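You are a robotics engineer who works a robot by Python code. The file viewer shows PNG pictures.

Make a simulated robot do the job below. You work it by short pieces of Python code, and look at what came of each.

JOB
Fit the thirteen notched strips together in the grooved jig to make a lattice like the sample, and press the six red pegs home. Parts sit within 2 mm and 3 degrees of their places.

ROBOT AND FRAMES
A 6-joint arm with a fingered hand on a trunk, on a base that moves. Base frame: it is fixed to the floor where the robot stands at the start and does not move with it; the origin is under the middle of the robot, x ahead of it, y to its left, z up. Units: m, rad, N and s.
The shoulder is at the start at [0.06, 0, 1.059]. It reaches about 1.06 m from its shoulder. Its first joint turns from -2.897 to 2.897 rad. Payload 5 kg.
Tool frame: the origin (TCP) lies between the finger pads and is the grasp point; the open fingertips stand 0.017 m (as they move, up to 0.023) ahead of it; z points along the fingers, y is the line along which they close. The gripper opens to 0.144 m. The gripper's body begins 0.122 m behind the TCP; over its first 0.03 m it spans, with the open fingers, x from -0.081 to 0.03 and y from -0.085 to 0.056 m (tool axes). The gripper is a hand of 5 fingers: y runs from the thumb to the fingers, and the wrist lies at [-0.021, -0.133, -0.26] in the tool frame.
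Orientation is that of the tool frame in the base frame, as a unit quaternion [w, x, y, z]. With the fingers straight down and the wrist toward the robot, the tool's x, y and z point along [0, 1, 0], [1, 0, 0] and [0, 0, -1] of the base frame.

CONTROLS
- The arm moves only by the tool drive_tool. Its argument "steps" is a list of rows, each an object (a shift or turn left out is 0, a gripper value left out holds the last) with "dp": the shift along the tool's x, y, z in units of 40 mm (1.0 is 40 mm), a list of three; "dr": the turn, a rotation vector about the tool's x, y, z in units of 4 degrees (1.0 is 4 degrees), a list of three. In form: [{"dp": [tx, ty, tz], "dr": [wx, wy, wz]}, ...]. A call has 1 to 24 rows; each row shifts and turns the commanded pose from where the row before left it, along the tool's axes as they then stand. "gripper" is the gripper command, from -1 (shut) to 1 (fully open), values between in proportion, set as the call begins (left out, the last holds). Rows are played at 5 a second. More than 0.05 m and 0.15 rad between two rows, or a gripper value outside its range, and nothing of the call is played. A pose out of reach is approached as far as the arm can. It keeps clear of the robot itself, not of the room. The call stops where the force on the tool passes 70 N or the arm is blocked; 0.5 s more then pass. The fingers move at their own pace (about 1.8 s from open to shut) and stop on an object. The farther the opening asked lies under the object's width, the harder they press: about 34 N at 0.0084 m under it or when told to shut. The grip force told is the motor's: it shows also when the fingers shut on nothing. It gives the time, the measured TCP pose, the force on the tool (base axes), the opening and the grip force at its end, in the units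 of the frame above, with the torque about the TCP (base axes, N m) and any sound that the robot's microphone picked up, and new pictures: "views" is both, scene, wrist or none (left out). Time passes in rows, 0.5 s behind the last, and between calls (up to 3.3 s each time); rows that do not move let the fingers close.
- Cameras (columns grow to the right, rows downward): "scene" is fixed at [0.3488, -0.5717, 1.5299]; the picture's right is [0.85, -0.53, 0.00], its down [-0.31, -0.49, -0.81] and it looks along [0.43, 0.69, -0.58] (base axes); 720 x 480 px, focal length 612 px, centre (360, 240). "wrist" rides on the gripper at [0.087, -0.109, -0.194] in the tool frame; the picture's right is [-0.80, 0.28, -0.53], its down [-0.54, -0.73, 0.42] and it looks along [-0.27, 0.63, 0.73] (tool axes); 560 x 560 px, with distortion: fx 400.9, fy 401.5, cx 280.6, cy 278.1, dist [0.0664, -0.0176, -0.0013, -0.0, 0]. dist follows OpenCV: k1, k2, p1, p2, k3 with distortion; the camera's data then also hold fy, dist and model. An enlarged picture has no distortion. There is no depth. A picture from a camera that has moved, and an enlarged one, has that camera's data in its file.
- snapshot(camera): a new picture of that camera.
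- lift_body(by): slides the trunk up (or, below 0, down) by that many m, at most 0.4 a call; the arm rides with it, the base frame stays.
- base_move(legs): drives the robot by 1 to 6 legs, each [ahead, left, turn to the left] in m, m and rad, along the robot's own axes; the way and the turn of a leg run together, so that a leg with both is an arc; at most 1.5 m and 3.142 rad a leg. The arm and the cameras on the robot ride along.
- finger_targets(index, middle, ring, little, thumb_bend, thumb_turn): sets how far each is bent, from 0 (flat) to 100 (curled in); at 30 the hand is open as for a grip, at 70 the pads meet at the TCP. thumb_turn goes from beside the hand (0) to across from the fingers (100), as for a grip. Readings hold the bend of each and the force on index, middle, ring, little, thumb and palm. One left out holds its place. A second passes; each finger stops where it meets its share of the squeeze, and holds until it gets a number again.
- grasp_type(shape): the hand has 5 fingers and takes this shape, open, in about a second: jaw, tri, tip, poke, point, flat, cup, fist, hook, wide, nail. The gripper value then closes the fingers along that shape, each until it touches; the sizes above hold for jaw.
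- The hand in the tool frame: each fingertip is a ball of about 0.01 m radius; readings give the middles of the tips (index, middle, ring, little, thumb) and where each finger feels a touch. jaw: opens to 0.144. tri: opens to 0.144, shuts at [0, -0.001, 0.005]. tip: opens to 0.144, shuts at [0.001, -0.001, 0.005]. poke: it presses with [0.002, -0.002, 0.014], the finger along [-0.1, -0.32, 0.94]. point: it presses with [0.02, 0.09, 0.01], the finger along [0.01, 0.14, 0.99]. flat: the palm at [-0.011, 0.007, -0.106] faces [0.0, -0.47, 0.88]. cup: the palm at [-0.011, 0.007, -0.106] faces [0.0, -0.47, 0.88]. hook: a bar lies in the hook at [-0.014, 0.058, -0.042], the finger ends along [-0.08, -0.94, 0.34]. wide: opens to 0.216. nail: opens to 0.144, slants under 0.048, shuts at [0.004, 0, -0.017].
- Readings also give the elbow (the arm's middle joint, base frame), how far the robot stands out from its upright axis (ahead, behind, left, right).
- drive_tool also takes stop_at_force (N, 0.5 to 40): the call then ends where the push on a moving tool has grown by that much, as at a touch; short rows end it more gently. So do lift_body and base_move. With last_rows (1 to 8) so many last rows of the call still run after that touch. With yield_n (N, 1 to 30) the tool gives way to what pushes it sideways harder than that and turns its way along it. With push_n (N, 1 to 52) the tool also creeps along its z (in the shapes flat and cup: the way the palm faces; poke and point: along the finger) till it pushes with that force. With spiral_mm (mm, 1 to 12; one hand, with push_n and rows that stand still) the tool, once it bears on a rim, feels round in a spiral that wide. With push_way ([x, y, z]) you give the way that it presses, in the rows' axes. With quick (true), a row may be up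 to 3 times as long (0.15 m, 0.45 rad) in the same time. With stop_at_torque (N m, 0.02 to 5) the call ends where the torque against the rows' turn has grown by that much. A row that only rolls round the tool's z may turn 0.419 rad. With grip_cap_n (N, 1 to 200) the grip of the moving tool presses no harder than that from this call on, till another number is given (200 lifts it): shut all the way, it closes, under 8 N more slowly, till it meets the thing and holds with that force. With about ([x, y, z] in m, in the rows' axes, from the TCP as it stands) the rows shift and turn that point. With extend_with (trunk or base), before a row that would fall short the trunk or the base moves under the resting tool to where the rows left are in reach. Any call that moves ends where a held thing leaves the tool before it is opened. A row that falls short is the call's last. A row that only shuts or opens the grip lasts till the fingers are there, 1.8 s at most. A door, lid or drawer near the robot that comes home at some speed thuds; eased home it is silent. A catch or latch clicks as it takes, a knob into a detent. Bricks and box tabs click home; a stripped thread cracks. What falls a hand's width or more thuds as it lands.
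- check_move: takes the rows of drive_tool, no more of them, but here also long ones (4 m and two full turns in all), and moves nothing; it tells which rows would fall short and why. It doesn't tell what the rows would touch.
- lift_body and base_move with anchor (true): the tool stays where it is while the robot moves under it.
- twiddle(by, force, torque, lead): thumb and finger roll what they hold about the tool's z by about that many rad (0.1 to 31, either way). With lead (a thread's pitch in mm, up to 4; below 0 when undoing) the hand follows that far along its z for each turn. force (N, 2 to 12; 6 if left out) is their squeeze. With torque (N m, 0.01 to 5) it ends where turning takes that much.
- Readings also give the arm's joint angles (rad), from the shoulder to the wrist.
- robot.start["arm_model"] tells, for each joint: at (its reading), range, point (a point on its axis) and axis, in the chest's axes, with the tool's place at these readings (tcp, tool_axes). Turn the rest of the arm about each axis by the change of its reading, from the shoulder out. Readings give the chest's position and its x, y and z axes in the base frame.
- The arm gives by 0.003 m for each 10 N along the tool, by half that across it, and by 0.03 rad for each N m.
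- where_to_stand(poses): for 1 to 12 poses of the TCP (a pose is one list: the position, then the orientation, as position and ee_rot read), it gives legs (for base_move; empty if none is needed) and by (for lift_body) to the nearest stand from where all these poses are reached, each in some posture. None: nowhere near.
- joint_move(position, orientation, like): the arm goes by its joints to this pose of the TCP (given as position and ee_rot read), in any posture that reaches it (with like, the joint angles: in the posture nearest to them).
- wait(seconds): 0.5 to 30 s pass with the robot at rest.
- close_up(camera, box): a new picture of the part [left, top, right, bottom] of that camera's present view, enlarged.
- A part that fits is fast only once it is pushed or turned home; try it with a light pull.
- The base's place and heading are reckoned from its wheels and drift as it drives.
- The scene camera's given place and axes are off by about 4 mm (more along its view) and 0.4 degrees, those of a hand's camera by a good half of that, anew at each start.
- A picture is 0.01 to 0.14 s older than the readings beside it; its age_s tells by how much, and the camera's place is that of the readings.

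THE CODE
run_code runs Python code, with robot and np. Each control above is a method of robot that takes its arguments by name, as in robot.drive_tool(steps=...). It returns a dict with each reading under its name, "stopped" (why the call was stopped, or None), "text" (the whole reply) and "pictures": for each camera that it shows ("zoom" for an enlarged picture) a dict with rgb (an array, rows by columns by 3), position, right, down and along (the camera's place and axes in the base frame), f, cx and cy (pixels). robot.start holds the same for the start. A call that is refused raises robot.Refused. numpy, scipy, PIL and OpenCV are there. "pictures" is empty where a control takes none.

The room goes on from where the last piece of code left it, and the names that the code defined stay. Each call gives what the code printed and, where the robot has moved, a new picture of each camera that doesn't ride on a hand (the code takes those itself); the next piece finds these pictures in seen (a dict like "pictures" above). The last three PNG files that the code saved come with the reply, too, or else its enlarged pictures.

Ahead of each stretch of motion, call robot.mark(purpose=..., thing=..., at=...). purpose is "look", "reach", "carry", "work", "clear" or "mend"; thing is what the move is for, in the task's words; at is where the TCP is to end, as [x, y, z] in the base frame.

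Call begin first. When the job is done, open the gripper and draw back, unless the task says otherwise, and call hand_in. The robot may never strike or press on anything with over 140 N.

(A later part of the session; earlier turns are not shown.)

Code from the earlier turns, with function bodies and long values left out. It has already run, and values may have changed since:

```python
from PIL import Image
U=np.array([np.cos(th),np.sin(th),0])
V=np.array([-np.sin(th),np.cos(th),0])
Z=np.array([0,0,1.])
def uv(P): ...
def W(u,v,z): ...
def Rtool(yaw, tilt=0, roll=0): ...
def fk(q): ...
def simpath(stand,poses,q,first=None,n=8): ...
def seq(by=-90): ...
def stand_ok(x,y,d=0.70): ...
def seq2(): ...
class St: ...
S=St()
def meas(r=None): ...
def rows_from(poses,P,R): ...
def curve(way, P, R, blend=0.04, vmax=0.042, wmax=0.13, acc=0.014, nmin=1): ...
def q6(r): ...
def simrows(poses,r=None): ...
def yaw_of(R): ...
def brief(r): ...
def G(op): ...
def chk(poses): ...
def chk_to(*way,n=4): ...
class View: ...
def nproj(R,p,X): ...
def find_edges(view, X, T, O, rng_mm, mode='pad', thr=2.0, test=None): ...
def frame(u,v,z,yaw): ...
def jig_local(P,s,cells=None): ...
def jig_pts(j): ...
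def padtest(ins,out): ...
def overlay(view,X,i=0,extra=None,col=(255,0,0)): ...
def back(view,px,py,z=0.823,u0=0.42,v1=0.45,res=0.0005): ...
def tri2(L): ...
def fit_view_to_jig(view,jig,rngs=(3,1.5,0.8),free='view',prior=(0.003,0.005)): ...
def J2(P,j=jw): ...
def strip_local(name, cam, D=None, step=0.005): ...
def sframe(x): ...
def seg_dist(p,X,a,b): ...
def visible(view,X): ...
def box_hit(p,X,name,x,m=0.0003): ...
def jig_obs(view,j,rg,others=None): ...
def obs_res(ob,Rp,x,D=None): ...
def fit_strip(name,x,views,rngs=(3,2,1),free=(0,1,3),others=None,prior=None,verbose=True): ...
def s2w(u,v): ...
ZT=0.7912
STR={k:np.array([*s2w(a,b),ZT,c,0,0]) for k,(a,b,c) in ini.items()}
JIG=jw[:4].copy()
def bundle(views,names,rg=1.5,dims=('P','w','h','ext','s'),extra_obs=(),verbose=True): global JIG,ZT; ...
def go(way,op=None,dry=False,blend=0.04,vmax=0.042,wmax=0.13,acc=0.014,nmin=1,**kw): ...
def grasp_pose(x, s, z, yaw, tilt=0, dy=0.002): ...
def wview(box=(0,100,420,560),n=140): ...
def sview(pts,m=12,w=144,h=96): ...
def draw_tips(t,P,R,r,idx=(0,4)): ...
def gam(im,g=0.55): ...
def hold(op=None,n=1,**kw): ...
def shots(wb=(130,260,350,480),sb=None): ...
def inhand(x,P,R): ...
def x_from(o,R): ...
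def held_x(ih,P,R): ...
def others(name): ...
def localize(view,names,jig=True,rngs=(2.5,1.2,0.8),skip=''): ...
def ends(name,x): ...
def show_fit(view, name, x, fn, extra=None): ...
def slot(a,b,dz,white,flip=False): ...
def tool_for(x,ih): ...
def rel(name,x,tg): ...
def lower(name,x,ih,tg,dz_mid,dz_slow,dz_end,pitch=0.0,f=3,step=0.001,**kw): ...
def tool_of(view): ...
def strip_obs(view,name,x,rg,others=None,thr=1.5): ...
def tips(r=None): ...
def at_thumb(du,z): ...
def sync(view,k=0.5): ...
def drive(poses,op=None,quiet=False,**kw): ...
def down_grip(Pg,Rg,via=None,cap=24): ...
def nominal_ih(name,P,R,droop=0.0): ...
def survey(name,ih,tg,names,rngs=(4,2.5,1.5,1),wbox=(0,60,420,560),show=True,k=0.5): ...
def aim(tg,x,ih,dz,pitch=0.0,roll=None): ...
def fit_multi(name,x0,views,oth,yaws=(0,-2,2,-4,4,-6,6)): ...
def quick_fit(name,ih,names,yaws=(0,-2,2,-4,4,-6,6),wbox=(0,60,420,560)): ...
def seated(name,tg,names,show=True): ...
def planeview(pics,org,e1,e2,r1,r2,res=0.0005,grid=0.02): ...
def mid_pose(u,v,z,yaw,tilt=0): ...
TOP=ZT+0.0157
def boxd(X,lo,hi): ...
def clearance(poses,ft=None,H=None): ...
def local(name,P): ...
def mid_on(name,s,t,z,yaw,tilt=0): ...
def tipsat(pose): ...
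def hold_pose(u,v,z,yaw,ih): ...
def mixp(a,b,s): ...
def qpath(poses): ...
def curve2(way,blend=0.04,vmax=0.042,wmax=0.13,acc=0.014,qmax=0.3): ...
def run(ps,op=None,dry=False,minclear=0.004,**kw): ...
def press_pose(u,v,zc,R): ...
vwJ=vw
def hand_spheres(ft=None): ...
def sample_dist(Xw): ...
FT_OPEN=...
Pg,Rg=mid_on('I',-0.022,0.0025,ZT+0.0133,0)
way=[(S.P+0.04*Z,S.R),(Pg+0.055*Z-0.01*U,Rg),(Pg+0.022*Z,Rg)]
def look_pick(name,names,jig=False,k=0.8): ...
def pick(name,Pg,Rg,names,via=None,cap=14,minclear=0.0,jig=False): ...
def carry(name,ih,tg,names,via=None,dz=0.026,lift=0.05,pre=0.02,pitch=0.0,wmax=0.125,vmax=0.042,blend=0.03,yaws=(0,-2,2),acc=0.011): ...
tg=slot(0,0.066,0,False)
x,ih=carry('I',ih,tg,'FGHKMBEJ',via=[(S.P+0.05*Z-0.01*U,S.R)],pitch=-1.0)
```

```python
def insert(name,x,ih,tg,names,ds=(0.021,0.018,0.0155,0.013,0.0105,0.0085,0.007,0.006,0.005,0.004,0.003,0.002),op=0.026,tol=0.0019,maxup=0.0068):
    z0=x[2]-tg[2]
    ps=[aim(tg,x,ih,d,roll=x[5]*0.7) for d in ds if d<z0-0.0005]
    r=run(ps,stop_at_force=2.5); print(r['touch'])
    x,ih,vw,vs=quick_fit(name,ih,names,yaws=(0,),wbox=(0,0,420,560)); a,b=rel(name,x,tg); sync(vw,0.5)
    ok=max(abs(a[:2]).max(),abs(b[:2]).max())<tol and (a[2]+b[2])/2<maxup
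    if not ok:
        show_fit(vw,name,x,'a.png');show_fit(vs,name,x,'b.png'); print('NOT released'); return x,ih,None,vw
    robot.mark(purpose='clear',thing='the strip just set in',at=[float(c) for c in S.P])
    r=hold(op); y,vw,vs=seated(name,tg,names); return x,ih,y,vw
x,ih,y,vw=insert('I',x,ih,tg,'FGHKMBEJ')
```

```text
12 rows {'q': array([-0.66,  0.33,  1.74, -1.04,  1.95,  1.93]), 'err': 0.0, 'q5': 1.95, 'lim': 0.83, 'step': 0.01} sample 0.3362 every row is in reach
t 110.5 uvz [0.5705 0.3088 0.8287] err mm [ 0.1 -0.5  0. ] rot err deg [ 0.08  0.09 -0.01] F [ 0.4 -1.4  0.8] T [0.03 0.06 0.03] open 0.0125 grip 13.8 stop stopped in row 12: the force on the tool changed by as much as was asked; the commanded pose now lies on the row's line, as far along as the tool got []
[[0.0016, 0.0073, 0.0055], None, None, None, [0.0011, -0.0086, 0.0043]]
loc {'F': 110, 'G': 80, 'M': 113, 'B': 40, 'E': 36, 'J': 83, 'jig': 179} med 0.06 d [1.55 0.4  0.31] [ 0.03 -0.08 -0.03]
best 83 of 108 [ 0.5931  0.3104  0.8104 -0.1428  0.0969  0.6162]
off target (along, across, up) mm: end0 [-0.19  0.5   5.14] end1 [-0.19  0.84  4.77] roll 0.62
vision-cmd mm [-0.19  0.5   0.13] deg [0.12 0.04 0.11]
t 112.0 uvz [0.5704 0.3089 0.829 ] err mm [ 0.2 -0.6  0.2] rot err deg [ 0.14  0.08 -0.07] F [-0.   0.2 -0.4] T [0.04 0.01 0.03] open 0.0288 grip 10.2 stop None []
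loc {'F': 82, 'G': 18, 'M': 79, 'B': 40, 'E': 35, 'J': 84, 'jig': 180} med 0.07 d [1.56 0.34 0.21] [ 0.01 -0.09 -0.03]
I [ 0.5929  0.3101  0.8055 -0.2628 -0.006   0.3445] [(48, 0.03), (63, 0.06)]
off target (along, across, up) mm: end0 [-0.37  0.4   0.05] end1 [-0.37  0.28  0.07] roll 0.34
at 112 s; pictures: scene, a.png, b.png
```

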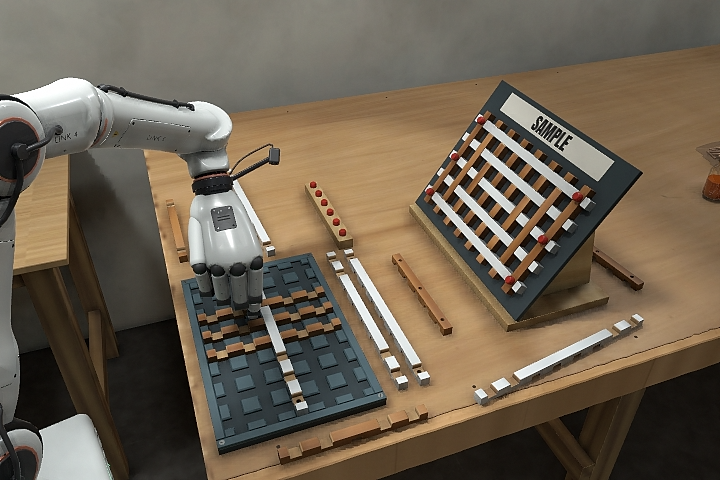

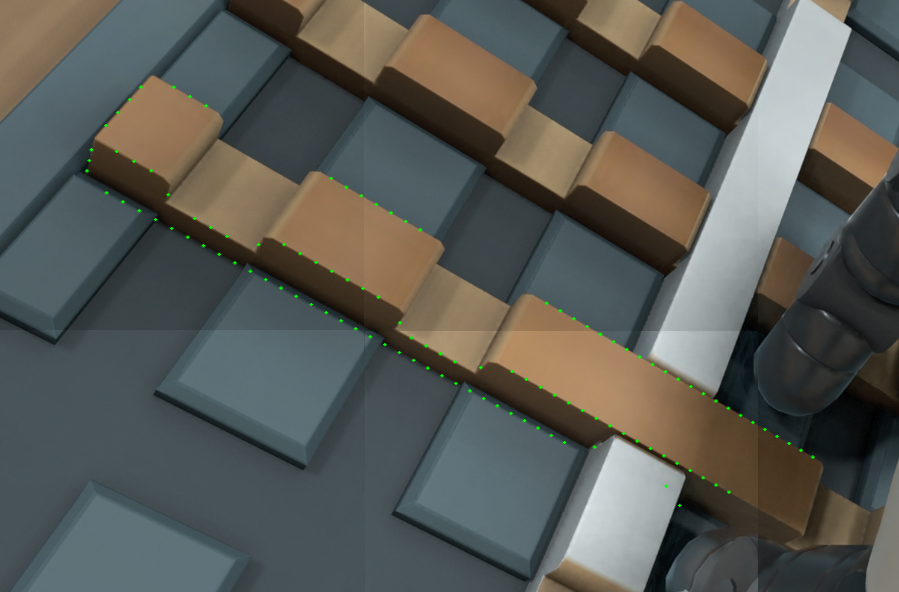

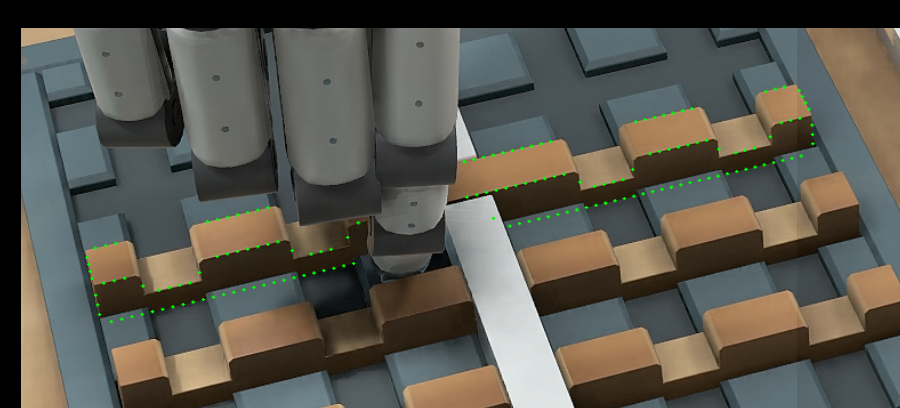

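```python
print(S.r['finger forces'],S.r.get('touch'),S.r['fingertips'][0],S.r['fingertips'][4])
STR['I']=y.copy(); DONE='BEJI'; sync(vw,0.3)
Pg,Rg=mid_on('M',-0.022,-0.0015,ZT+0.0133,-90); print(uv(Pg))
robot.mark(purpose='reach',thing='second brown strip with one notch below',at=[float(a) for a in Pg])
way=[(S.P+0.04*Z,S.R),(Pg+0.055*Z,Rg),(Pg+0.024*Z,Rg)]
r=run(curve2(way,0.025))
vw=look_pick('M','MFG',jig=True); print(r['fingertips'][0],r['fingertips'][4]); shots()
```

```text
[0.0, 0.1, 0.0, 0.1, 0.5, 0.0] [None, None, None, None, [0.0048, -0.03, 0.0177]] [0.001, 0.0229, 0.0056] [-0.0002, -0.0268, 0.0041]
vision-cmd mm [-0.08  0.37  0.21] deg [ 0.06 -0.02  0.06]
[0.6311 0.0147 0.8117]
12 rows {'q': array([-0.05,  0.03,  2.09, -1.09,  1.51,  1.67]), 'err': 0.0, 'q5': 1.51, 'lim': 0.47, 'step': 0.09} sample 0.2865 every row is in reach
t 114.8 uvz [0.6284 0.0136 0.8364] err mm [-2.7 -1.1  0.7] rot err deg [ 0.22  0.14 -0.29] F [-0.1  0.6  0.1] T [ 0.01  0.   -0.01] open 0.0239 grip 0.0 stop None []
loc {'M': 72, 'jig': 16} med 0.04 d [0.69 0.51 0.7 ] [ 0.05 -0.12  0.08]
vision-cmd mm [-1.15 -0.32 -0.09] deg [ 0.21 -0.11 -0.13]
index [-23.3 -25.   35.8] thumb [-23.8  21.4  38.7]
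[0.0002, 0.0232, 0.0063] [-0.0004, -0.0232, 0.0036]
at 115 s; pictures: scene, a.png, b.png
```

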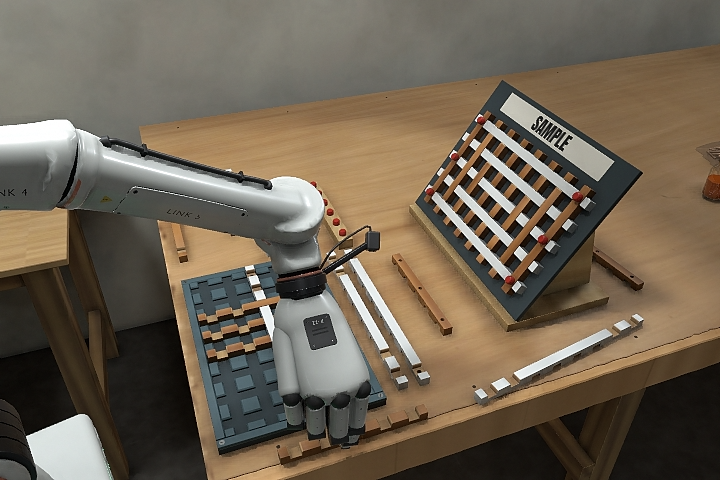

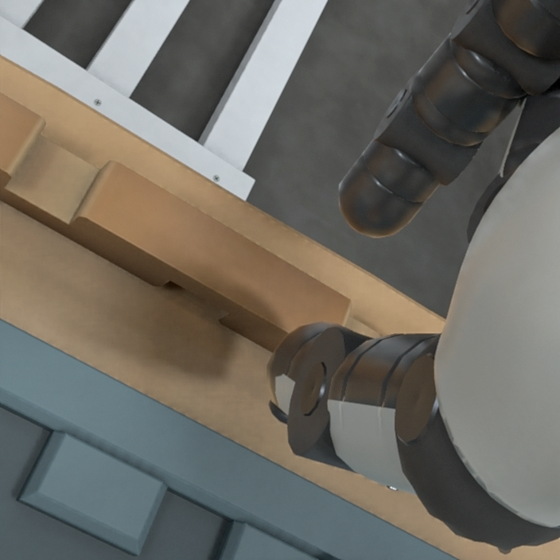

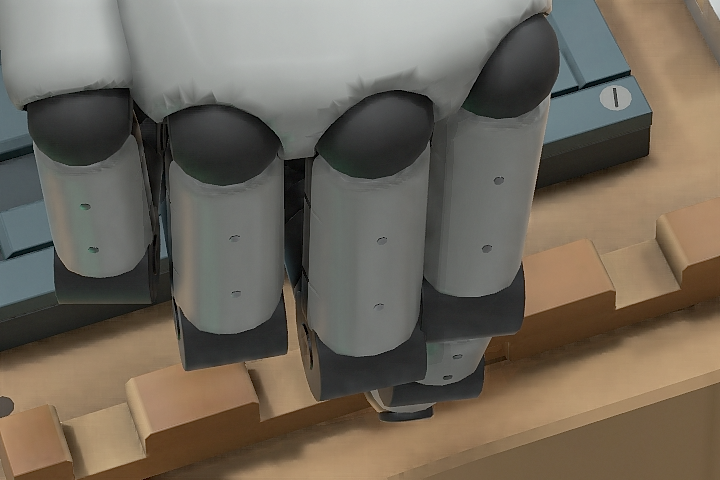

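```python
ih=pick('M',Pg,Rg,'MFG',jig=True); print(ih)
tg=slot(0,-0.066,0,False)
robot.mark(purpose='carry',thing='second brown strip with one notch below to its groove',at=[float(a) for a in tool_for(tg,ih)[0]])
x,ih=carry('M',ih,tg,'FGHKBEJI',lift=0.055,pre=0.016,pitch=-0.6,blend=0.02)
```

```text
13 rows {'q': array([-0.05,  0.08,  2.13, -1.08,  1.44,  1.75]), 'err': 0.0, 'q5': 1.44, 'lim': 0.44, 'step': 0.01} sample 0.2726 every row is in reach
t 117.6 uvz [0.631  0.0133 0.8133] err mm [-0.1 -1.4  0. ] rot err deg [ 0.34  0.03 -0.29] F [-0.7  0.4  0.6] T [ 0.03 -0.01 -0.02] open 0.0243 grip 0.2 stop stopped in row 11: the force on the tool changed by as much as was asked; the commanded pose now lies on the row's line, as far along as the tool got []
touch [None, None, None, None, [0.0053, -0.0286, 0.0186]]
loc {'M': 67, 'F': 6, 'jig': 14} med 0.04 d [1.39 0.9  0.88] [ 0.04 -0.14  0.06]
vision-cmd mm [ 1.14  0.2  -1.59] deg [ 0.31 -0.14 -0.13]
index [-21.  -24.5  11.9] thumb [-21.5  21.9  14.9]
t 118.9 uvz [0.6305 0.0137 0.8135] err mm [-1.1 -1.1  1. ] rot err deg [-0.41  0.28 -0.23] F [-0.5  0.7 -0.5] T [-0.02 -0.    0.01] open 0.0119 grip 13.8 stop None []
[[0.0014, 0.0066, 0.0059], None, None, None, [0.0016, -0.0091, 0.0042]] [13.7, 0.0, 0.1, 0.0, 13.6, 0.0]
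loc {'jig': 14} med 0.04 d [ 0.41 -0.23 -0.29] [-0.03 -0.09  0.03]
M [0.653  0.0139 0.7934 1.9972 0.     0.    ] [(63, 0.04)]
vision-cmd mm [ 0.23 -2.23 -0.83] deg [-0.47  0.16 -0.08]
(array([ 0.0211, -0.0016,  0.0183]), array([[ 0.9991, -0.0414, -0.0015],
       [-0.0414, -0.9991,  0.0055],
       [-0.0017, -0.0054, -1.    ]]))
strip to sample 0.229
9 rows {'q': array([-0.46,  0.08,  2.01, -1.06,  1.83,  1.85]), 'err': 0.0, 'q5': 1.46, 'lim': 0.45, 'step': 0.1} sample 0.2779 every row is in reach
t 121.1 uvz [0.5699 0.1779 0.8497] err mm [-1.6  0.6  0.2] rot err deg [-0.24  0.11  0.24] F [ 0.4  0.1 -1. ] T [ 0.02  0.02 -0.01] open 0.0112 grip 13.8 stop None []
loc {'F': 41, 'G': 17, 'B': 48, 'E': 25, 'J': 53, 'jig': 65} med 0.07 d [0.51 0.41 0.15] [0.02 0.11 0.09]
best 137 of 159 [ 0.5923  0.1798  0.8309 -0.0821  0.4675 -0.0001]
off target (along, across, up) mm: end0 [-0.47  1.72 26.41] end1 [-0.48  2.29 24.61] roll -0.00
vision-cmd mm [-0.34  1.53 -0.7 ] deg [-0.17  0.14  0.3 ]
grip 13.1 13.0 ih [21. -2. 18.]
at 121 s; pictures: scene, a.png, b.png
```

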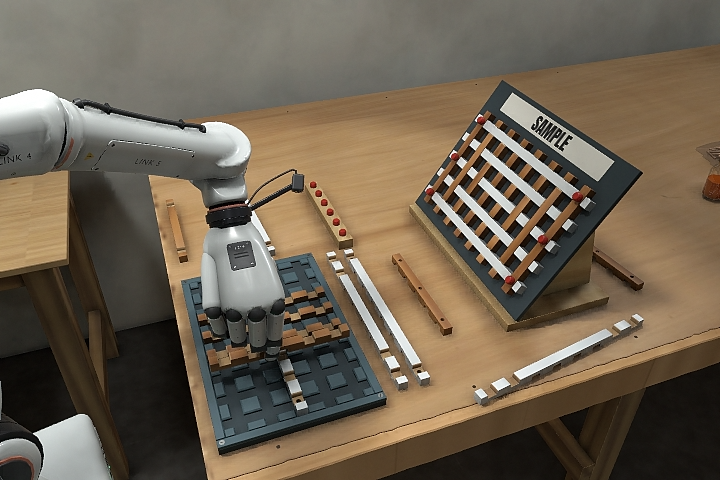

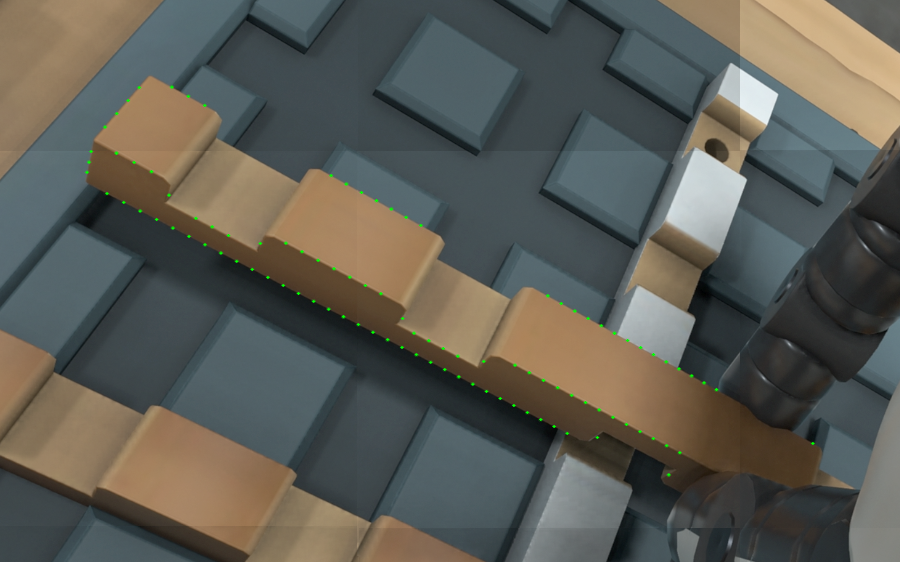

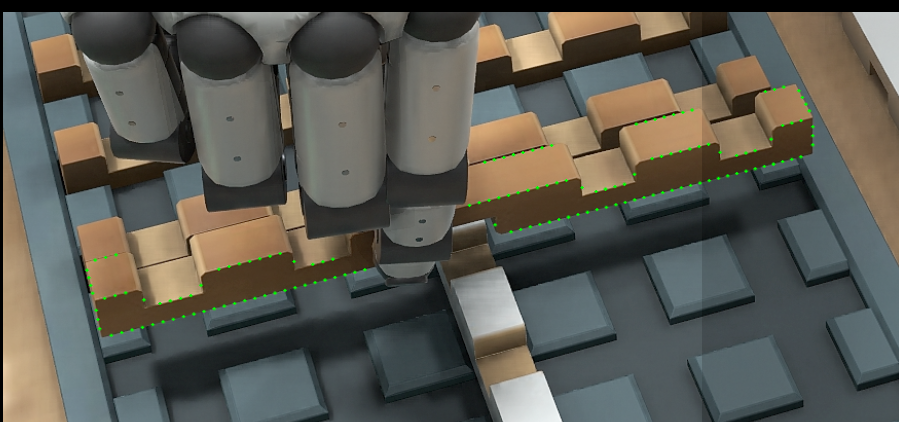

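```python
x,ih,y,vw=insert('M',x,ih,tg,'FGHKBEJI',op=0.025)
```

```text
12 rows {'q': array([-0.46,  0.11,  2.04, -1.03,  1.75,  1.92]), 'err': 0.0, 'q5': 1.75, 'lim': 0.52, 'step': 0.03} sample 0.3398 every row is in reach
t 123.3 uvz [0.571  0.1749 0.8312] err mm [-0.4 -2.   0. ] rot err deg [-0.03 -0.02 -0.27] F [-0.2  0.6 -0.3] T [ 0.02 -0.03  0.01] open 0.0113 grip 13.9 stop stopped in row 9: the force on the tool changed by as much as was asked; the commanded pose now lies on the row's line, as far along as the tool got []
[[0.002, 0.0058, 0.005], None, None, None, [0.0015, -0.01, 0.0041]]
loc {'F': 39, 'G': 15, 'B': 50, 'E': 21, 'J': 53, 'jig': 66} med 0.05 d [ 1.56  0.09 -1.24] [ 0.09 -0.01  0.03]
best 114 of 132 [ 0.5933  0.1772  0.8114 -0.537   1.2077  1.4892]
off target (along, across, up) mm: end0 [ 0.53 -0.01  8.34] end1 [ 0.48 -1.07  3.71] roll 1.49
vision-cmd mm [ 0.12 -0.71 -1.33] deg [-0.02  0.03 -0.32]
t 124.8 uvz [0.5711 0.1748 0.8314] err mm [-0.4 -1.7  0.9] rot err deg [ 0.09 -0.02 -0.11] F [-0.5 -0.8  0.2] T [ 0.    0.05 -0.01] open 0.0266 grip 0.0 stop None []
loc {'F': 38, 'G': 15, 'B': 47, 'E': 21, 'J': 51, 'jig': 61} med 0.06 d [ 1.55  0.09 -1.23] [ 0.09 -0.01  0.04]
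M [ 0.593   0.1774  0.8054 -0.2705 -0.0016  0.2794] [(46, 0.03), (58, 0.04)]
off target (along, across, up) mm: end0 [ 0.26 -0.26 -0.05] end1 [ 0.26 -0.41 -0.04] roll 0.28
at 125 s; pictures: scene, a.png, b.png
```

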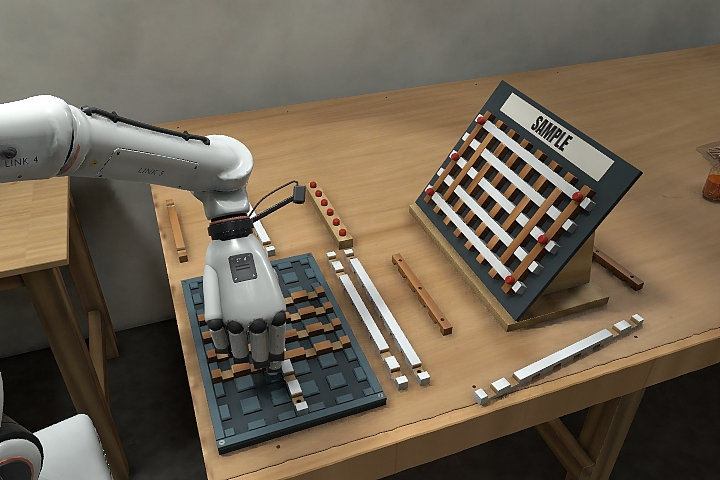

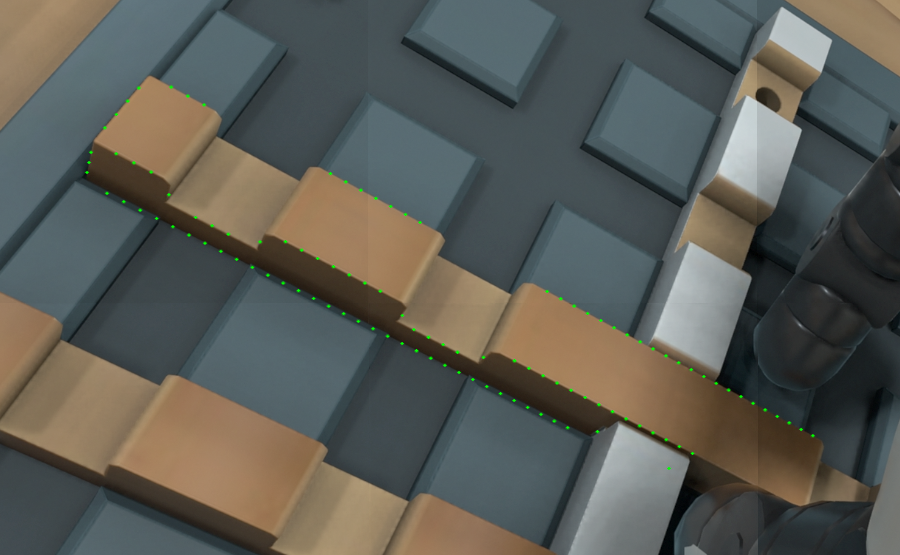

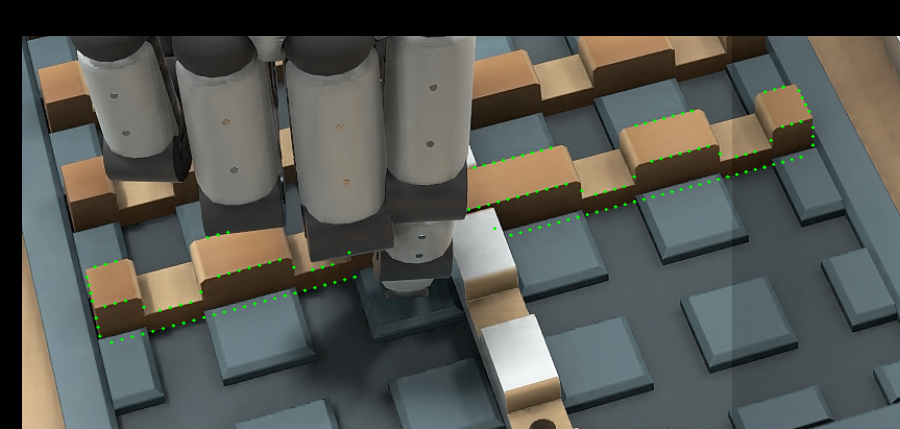

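```python
STR['M']=y.copy(); DONE='BEJIM'; sync(vw,0.3)
Ph,Rh=mid_pose(0.7505,STR['F'][1],TOP+0.021,STR['F'][3]-90)
robot.mark(purpose='reach',thing='white strip with four notches below',at=[float(a) for a in Ph-0.024*Z])
way=[(S.P+0.04*Z,S.R),(Ph+0.025*Z,Rh),(Ph,Rh)]
r=run(curve2(way,0.025))
vw=look_pick('F','FGHJ',jig=True); print(r['fingertips'][0],r['fingertips'][4],r['opening'])
Image.fromarray(planeview(vw.pics(),(JIG[2]+0.002)*Z,U,V,(0.66,0.84),(0.2,0.36),res=0.00025,grid=0.01)).save('a.png')
```

```text
vision-cmd mm [ 0.17 -0.45 -0.51] deg [-0.01 -0.02 -0.16]
17 rows {'q': array([-0.22,  0.12,  2.  , -0.7 ,  0.56,  0.71]), 'err': 0.0, 'q5': 0.56, 'lim': 0.53, 'step': 0.17} sample 0.1771 every row is in reach
t 128.8 uvz [0.751  0.2456 0.8347] err mm [ 0.5 -1.2 -0.4] rot err deg [0.06 0.25 0.17] F [-0.6  0.2  0. ] T [0.03 0.02 0.01] open 0.0264 grip 0.0 stop None []
loc {'F': 95, 'G': 100, 'H': 81, 'jig': 14} med 0.04 d [1.17 0.4  0.62] [ 0.08 -0.01 -0.04]
vision-cmd mm [ 0.25 -1.06 -1.18] deg [0.03 0.45 0.17]
index [ -0.6 -19.8  34.5] thumb [-1.2 26.6 36.6]
[0.0007, 0.0225, 0.0058] [0.0002, -0.0239, 0.0041] 0.0264
at 129 s; pictures: scene, a.png
```

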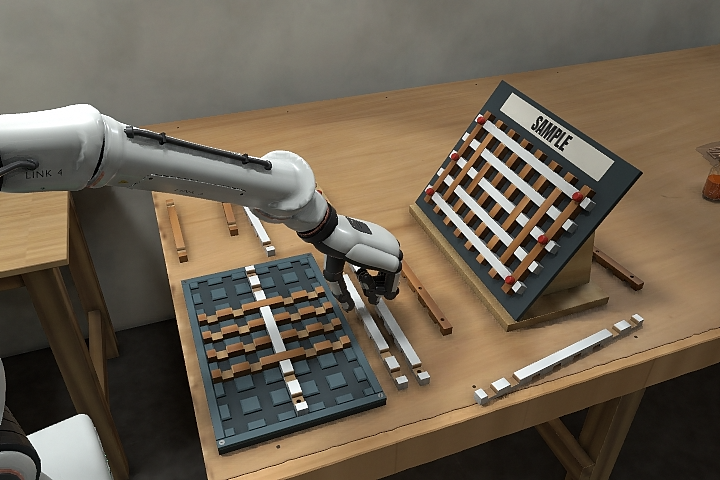

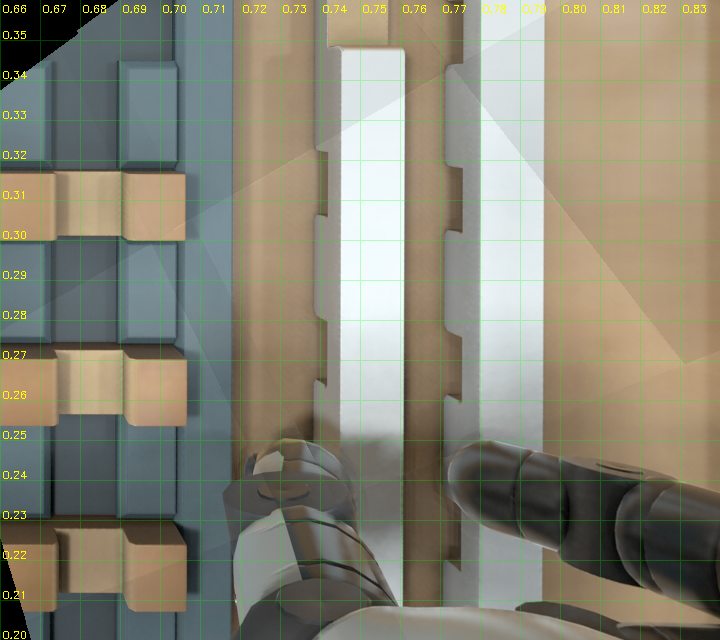

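```python
r=run(curve([mid_pose(0.7505,STR['F'][1],TOP+0.0155,STR['F'][3]-90)],S.P,S.R,vmax=0.004,acc=0.003),op=0.0195)
vw=look_pick('F','FGHJ',jig=True,k=0.5); print(r['fingertips'][0],r['fingertips'][4],r['opening'],r['grasp_force'])
v=View('wrist',robot.close_up(camera='wrist',box=[200,300,340,440])['pictures']['zoom'],S.r); v.d=vw.d
Image.fromarray(gam(draw_tips(v.pic(),*tool_of(vw),S.r),0.7)).save('a.png')
```

```text
3 rows {'q': array([-0.22,  0.13,  2.  , -0.71,  0.55,  0.73]), 'err': 0.0, 'q5': 0.55, 'lim': 0.56, 'step': 0.02} sample 0.1753 every row is in reach
t 129.9 uvz [0.7492 0.2458 0.8309] err mm [-1.3 -1.1  1.3] rot err deg [-0.15 -0.18 -0.08] F [-0.4 -0.2  0.9] T [0.04 0.01 0.04] open 0.0173 grip 0.1 stop None []
loc {'F': 91, 'G': 97, 'H': 82, 'jig': 13} med 0.05 d [ 0.16 -0.25  1.41] [0.01 0.12 0.05]
vision-cmd mm [-1.06  0.3  -0.49] deg [-0.27 -0.05  0.08]
index [  1.2 -15.5  29.8] thumb [ 0.3 25.3 31.5]
[0.0012, 0.0195, 0.0059] [0.0004, -0.0213, 0.0042] 0.0173 0.1
at 130 s; pictures: scene, a.png
```

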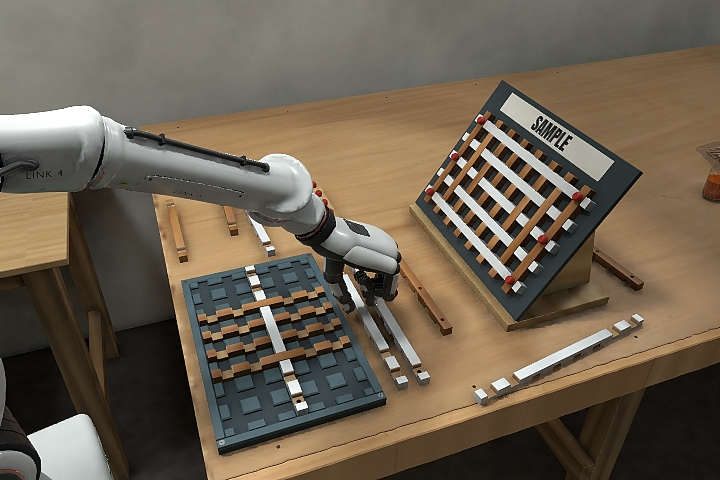

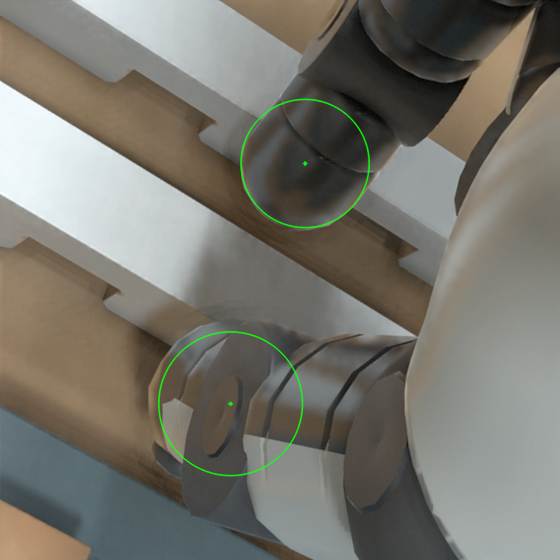

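```python
Rg=Rtool(STR['F'][3]-90); vF=STR['F'][1]-0.0005
ps=curve([(W(0.7512,vF,0.8213),Rg)],S.P,S.R,vmax=0.004,acc=0.004)+[(W(0.7512+d,vF,z),Rg) for d,z in ((0.002,0.8210),(0.0055,0.8207),(0.009,0.8205),(0.0115,0.8205),(0.013,0.8205))]
r=run(ps,stop_at_force=5); print(r.get('touch'))
vw=wview((0,0,420,560)); localize(vw,'HJIE',jig=True); sync(vw,0.5); print(tips())
vs=sview(ends('F',STR['F'])+ends('G',STR['G']+[0.012,0,0,0,0,0]))
Image.fromarray(planeview(vs.pics(),TOP*Z,U,V,(0.68,0.9),(0.04,0.45))).save('a.png')
Image.fromarray(planeview(vw.pics(),TOP*Z,U,V,(0.68,0.9),(0.04,0.45))).save('b.png')
```

```text
8 rows {'q': array([-0.2 ,  0.17,  1.97, -0.71,  0.53,  0.73]), 'err': 0.0, 'q5': 0.53, 'lim': 0.55, 'step': 0.01} sample 0.161 every row is in reach
t 132.0 uvz [0.7638 0.246  0.8219] err mm [-0.4 -0.6  1.4] rot err deg [ 0.19 -0.31  0.08] F [-1.  -0.3  1.5] T [ 0.   -0.02  0.03] open 0.0201 grip 0.0 stop None []
[[0.0053, 0.0286, 0.0111], None, None, None, None]
loc {'H': 78, 'I': 18, 'E': 12, 'jig': 8} med 0.06 d [-1.01  0.62 -0.23] [-0.02  0.16  0.01]
vision-cmd mm [-0.14  0.5   0.66] deg [ 0.23 -0.16  0.1 ]
(array([0.7833, 0.2479, 0.8154]), array([0.7428, 0.2474, 0.8166]))
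at 132 s; pictures: scene, a.png, b.png
```

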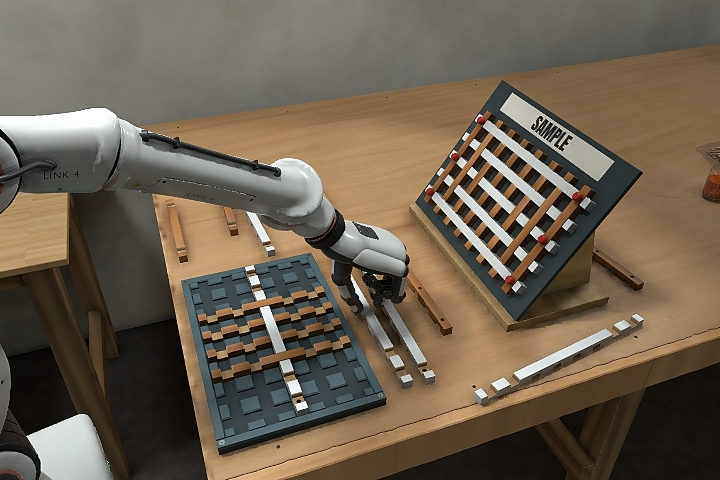

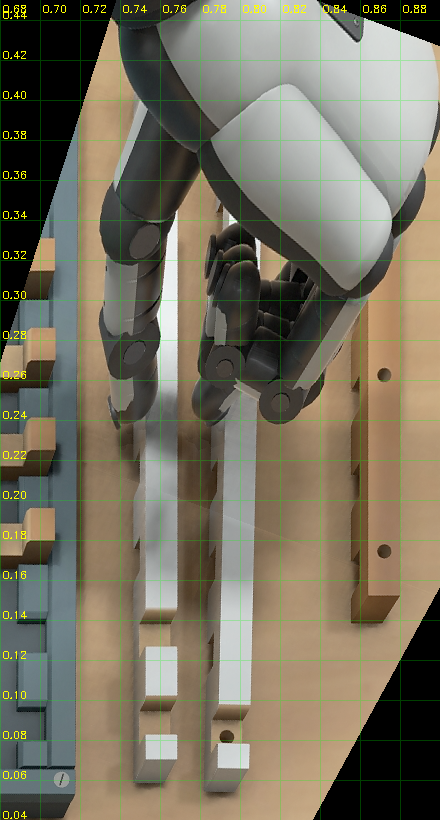

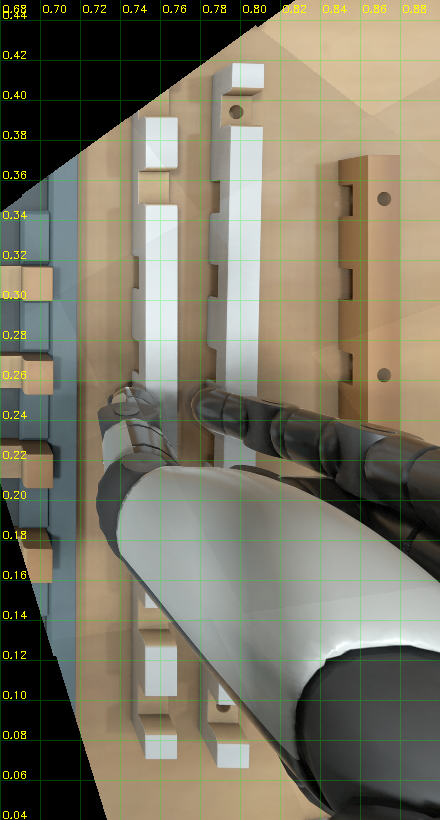

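```python
STR['F']=fit_strip('F',[0.7607,0.2471,ZT,90,0,0],[vw,vs],rngs=(3,2,1)); STR['G']=fit_strip('G',[0.800,0.243,ZT,88.7,0,0],[vw,vs],rngs=(3,2,1))
r=run([(W(0.7648,vF,0.8203),Rg),(W(0.7665,vF,0.8200),Rg),(W(0.7670,vF,0.8200),Rg)],op=0.027,stop_at_force=6); print(r['fingertips'][0],r['fingertips'][4],r.get('touch'))
vw=wview((0,0,420,560)); localize(vw,'HJIE',jig=True); sync(vw,0.5); print(tips())
STR['F']=fit_strip('F',STR['F'],[vw],rngs=(3,2,1)); STR['G']=fit_strip('G',STR['G']+[0.005,0,0,0,0,0],[vw],rngs=(4,3,2,1))
show_fit(vw,'G',STR['G'],'a.png')
```

```text
F [ 0.7606  0.2468  0.7934 89.966   0.      0.    ] [(97, 0.03), (115, 0.06)]
G [ 0.8003  0.2424  0.7934 88.7647  0.      0.    ] [(94, 0.04), (107, 0.04)]
3 rows {'q': array([-0.2 ,  0.18,  1.97, -0.71,  0.53,  0.72]), 'err': 0.0, 'q5': 0.52, 'lim': 0.59, 'step': 0.01} sample 0.1584 every row is in reach
t 133.0 uvz [0.7672 0.2461 0.821 ] err mm [ 0.2 -0.5  1. ] rot err deg [ 0.19 -0.31  0.08] F [-0.8  0.  -0.6] T [0.01 0.05 0.  ] open 0.0284 grip 0.0 stop None []
[0.0002, 0.025, 0.0059] [0.0004, -0.0254, 0.0034] None
loc {'H': 76, 'I': 16, 'E': 12, 'jig': 7} med 0.07 d [-0.22 -0.07 -0.18] [ 0.04  0.08 -0.02]
vision-cmd mm [0.42 0.83 0.37] deg [ 0.15 -0.18  0.11]
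(array([0.7922, 0.2472, 0.8143]), array([0.7418, 0.2475, 0.8167]))
F [ 0.7606  0.2467  0.7934 89.9763  0.      0.    ] [(99, 0.05)]
G [ 0.8044  0.2418  0.7934 89.7835  0.      0.    ] [(23, 0.24)]
at 133 s; pictures: scene, a.png
```

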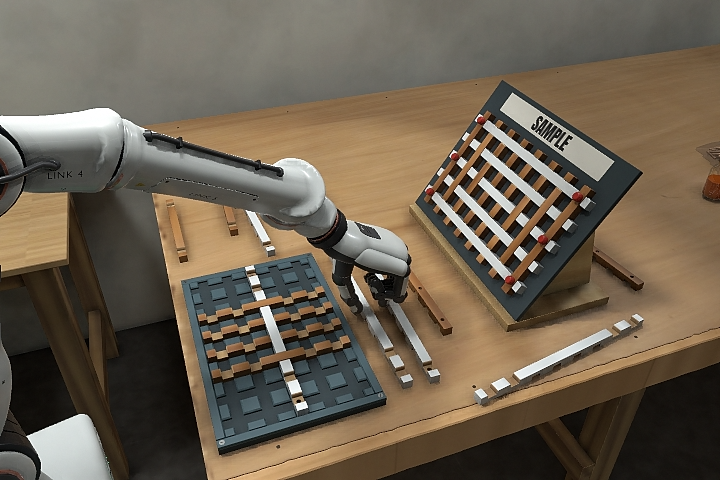

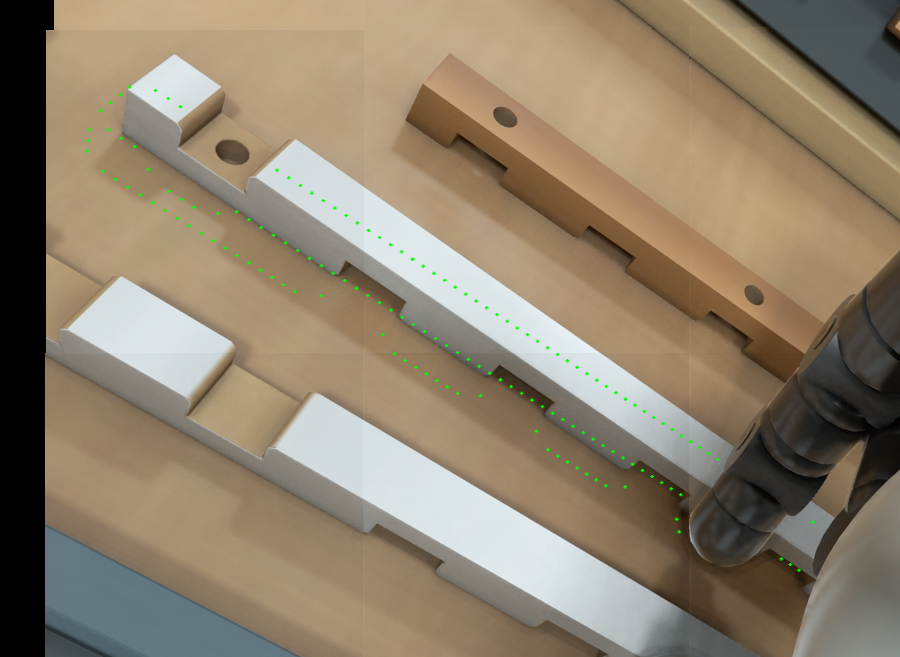

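```python
def refit(name,views,du=(0,),dv=(0,),dyaw=(0,)):
    best=None
    for a in du:
        for b in dv:
            for c in dyaw:
                x=fit_strip(name,STR[name]+[a,b,0,c,0,0],views,rngs=(4,2,1),verbose=False)
                e=np.concatenate([obs_res(strip_obs(v,name,x,1),v.pose(),x) for v in views]); sc=(np.abs(e)<0.00015).sum()
                if best is None or sc>best[0]: best=(sc,x,len(e))
    print(name,best[0],'of',best[2],best[1]); STR[name]=best[1]
refit('G',[vw],du=(0.004,0.008,0.012),dyaw=(-2,0))
Pg,Rg=mid_on('F',0.0,-0.0012,ZT+0.0133,0); print(uv(Pg))
ih=pick('F',Pg,Rg,'FGH',via=[(Pg+0.0085*Z,Rg)],jig=True); print(ih)
tg=slot(0.044,0,0,True)
robot.mark(purpose='carry',thing='white strip with four notches below to the fourth row',at=[float(a) for a in tool_for(tg,ih)[0]])
x,ih=carry('F',ih,tg,'GHKBEJIM',lift=0.055,pre=0.016,blend=0.02,vmax=0.03,acc=0.009)
```

```text
G 87 of 94 [ 0.8107  0.2417  0.7934 87.9713  0.      0.    ]
[0.7618 0.2464 0.8117]
11 rows {'q': array([-0.2 ,  0.18,  2.  , -0.74,  0.5 ,  0.77]), 'err': 0.0, 'q5': 0.5, 'lim': 0.57, 'step': 0.01} sample 0.1561 every row is in reach
t 135.7 uvz [0.7626 0.2451 0.8121] err mm [ 0.8 -1.4  0. ] rot err deg [ 0.19 -0.31 -0.12] F [-0.5  0.1  0.8] T [-0.02 -0.    0.  ] open 0.0241 grip 10.7 stop stopped in row 11: the force on the tool changed by as much as was asked; the commanded pose now lies on the row's line, as far along as the tool got []
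touch [[0.002, 0.0079, 0.003], None, None, None, [0.0006, -0.0079, 0.0032]]
loc {'F': 17, 'G': 93, 'H': 77, 'jig': 7} med 0.06 d [ 0.18 -0.5   1.02] [-0.02 -0.03 -0.04]
vision-cmd mm [ 0.94  0.09 -0.69] deg [ 0.2  -0.24 -0.07]
index [  1.6 -19.2  14. ] thumb [ 0.7 16.3 14.9]
t 136.3 uvz [0.7628 0.245  0.8126] err mm [ 0.5 -1.5  0.8] rot err deg [ 0.18 -0.26 -0.09] F [-0.2 -0.5  0.6] T [ 0.   -0.01 -0.06] open 0.0196 grip 14.5 stop None []
[[0.0022, 0.0078, 0.0036], None, None, None, [0.0007, -0.0079, 0.0033]] [9.6, 0.0, 0.0, 0.1, 9.4, 0.0]
loc {'G': 93, 'H': 78, 'jig': 7} med 0.06 d [ 0.2  -0.32  1.12] [-0.05 -0.03 -0.05]
F [ 0.7632  0.2468  0.7934 90.2858  0.      0.    ] [(88, 0.18)]
vision-cmd mm [0.65 0.05 0.32] deg [ 0.09 -0.14 -0.06]
(array([0.0002, 0.0002, 0.0187]), array([[ 1.    , -0.007 ,  0.0034],
       [-0.007 , -1.    ,  0.0046],
       [ 0.0033, -0.0046, -1.    ]]))
strip to sample 0.205
10 rows {'q': array([-0.34, -0.18,  2.28, -0.81,  0.65,  0.86]), 'err': 0.0, 'q5': 0.5, 'lim': 0.28, 'step': 0.07} sample 0.1618 every row is in reach
t 138.8 uvz [0.6365 0.243  0.8502] err mm [-0.3 -0.3  0.1] rot err deg [-0.28  0.34 -0.16] F [ 0.4 -0.3  0.2] T [-0.02  0.02  0.01] open 0.0178 grip 13.6 stop None []
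loc {'G': 117, 'H': 106, 'K': 27, 'B': 17, 'E': 36, 'J': 64, 'I': 32, 'M': 9, 'jig': 47} med 0.06 d [ 1.04 -0.09  0.65] [ 0.03  0.09 -0.  ]
best 154 of 176 [ 0.6361  0.2436  0.8299 90.9744  0.3625  3.4294]
off target (along, across, up) mm: end0 [ 0.07 -2.77 25.58] end1 [-0.02  4.76 23.36] roll 3.43
vision-cmd mm [-0.4   0.19 -1.59] deg [-0.23  0.43 -0.03]
grip 10.2 10.3 ih [ 0.1 -0.3 18.7]
at 139 s; pictures: scene, a.png, b.png
```

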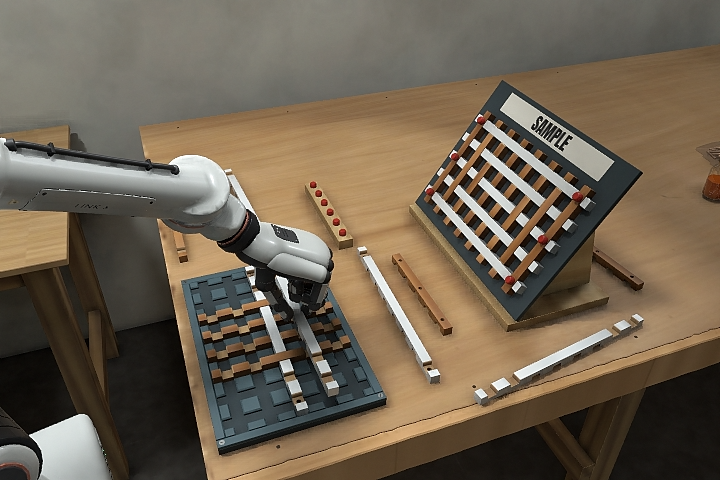

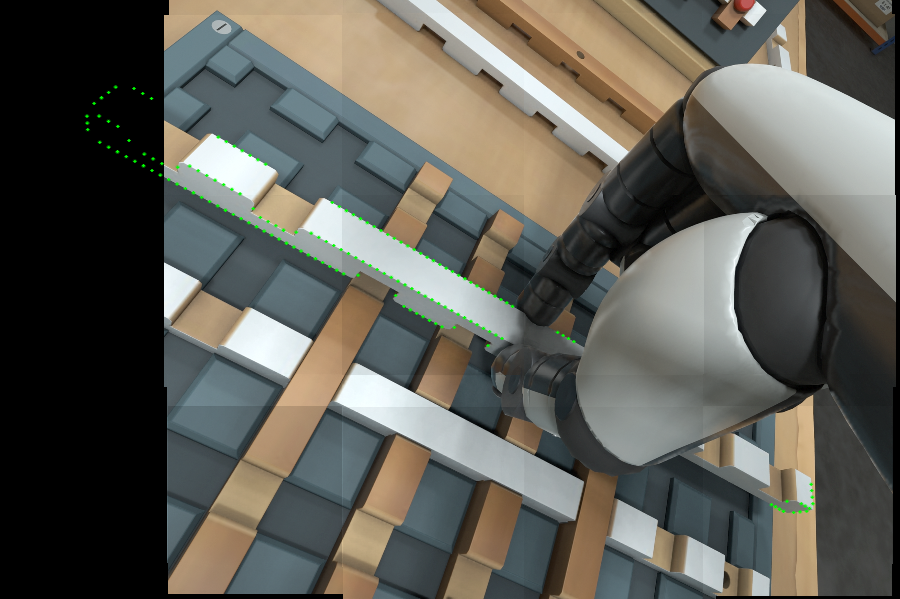

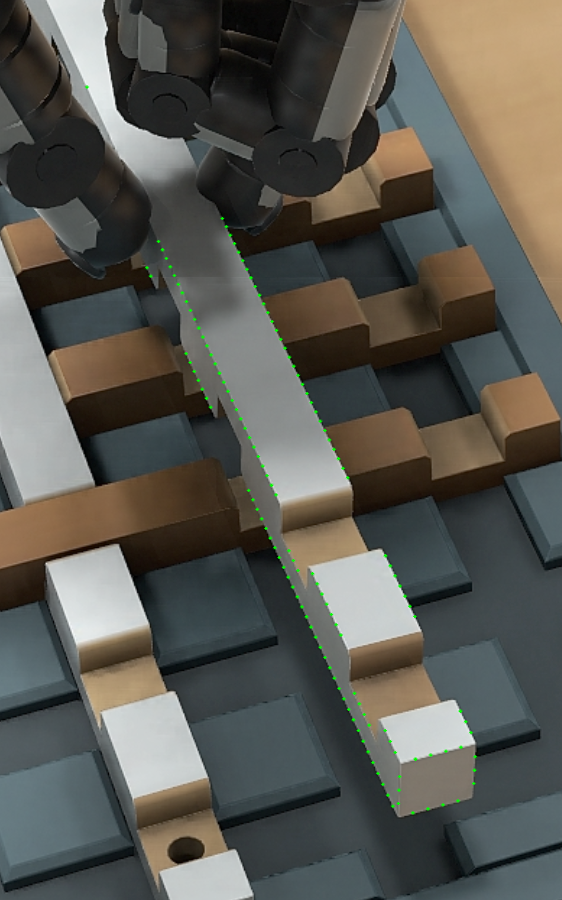

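```python
def align(name,x,ih,tg,names,dz=0.018,rollk=0.4):
    r=run(curve([aim(tg,x,ih,dz,roll=x[5]*rollk)],S.P,S.R,vmax=0.004,acc=0.004,wmax=0.014))
    x,ih,vw,vs=quick_fit(name,ih,names,yaws=(0,),wbox=(0,0,420,560)); a,b=rel(name,x,tg); sync(vw,0.5)
    show_fit(vw,name,x,'a.png');show_fit(vs,name,x,'b.png'); return x,ih,max(abs(a[:2]).max(),abs(b[:2]).max())
x,ih,e=align('F',x,ih,tg,'GHKBEJIM')
if e<0.0025: x,ih,y,vw=insert('F',x,ih,tg,'GHKBEJIM',op=0.027)
```

```text
4 rows {'q': array([-0.36, -0.18,  2.31, -0.9 ,  0.62,  1.  ]), 'err': 0.0, 'q5': 0.62, 'lim': 0.25, 'step': 0.04} sample 0.2913 every row is in reach
t 140.2 uvz [0.6355 0.242  0.8434] err mm [-1.2 -1.3  1.3] rot err deg [-0.23 -0.13 -0.3 ] F [-0.4 -0.2 -0.6] T [0.02 0.   0.04] open 0.0178 grip 13.7 stop None []
loc {'G': 120, 'H': 111, 'K': 23, 'B': 16, 'E': 36, 'J': 64, 'I': 33, 'M': 9, 'jig': 47} med 0.06 d [0.96 0.7  1.2 ] [ 0.04  0.15 -0.03]
best 163 of 181 [ 0.6359  0.2442  0.8244 87.4873 -0.0927  1.2204]
off target (along, across, up) mm: end0 [ 0.73  8.16 18.75] end1 [ 0.45 -5.87 19.32] roll 1.22
vision-cmd mm [-1.05  0.06  1.04] deg [-0.27 -0.06 -0.3 ]
at 140 s; pictures: scene, a.png, b.png
```

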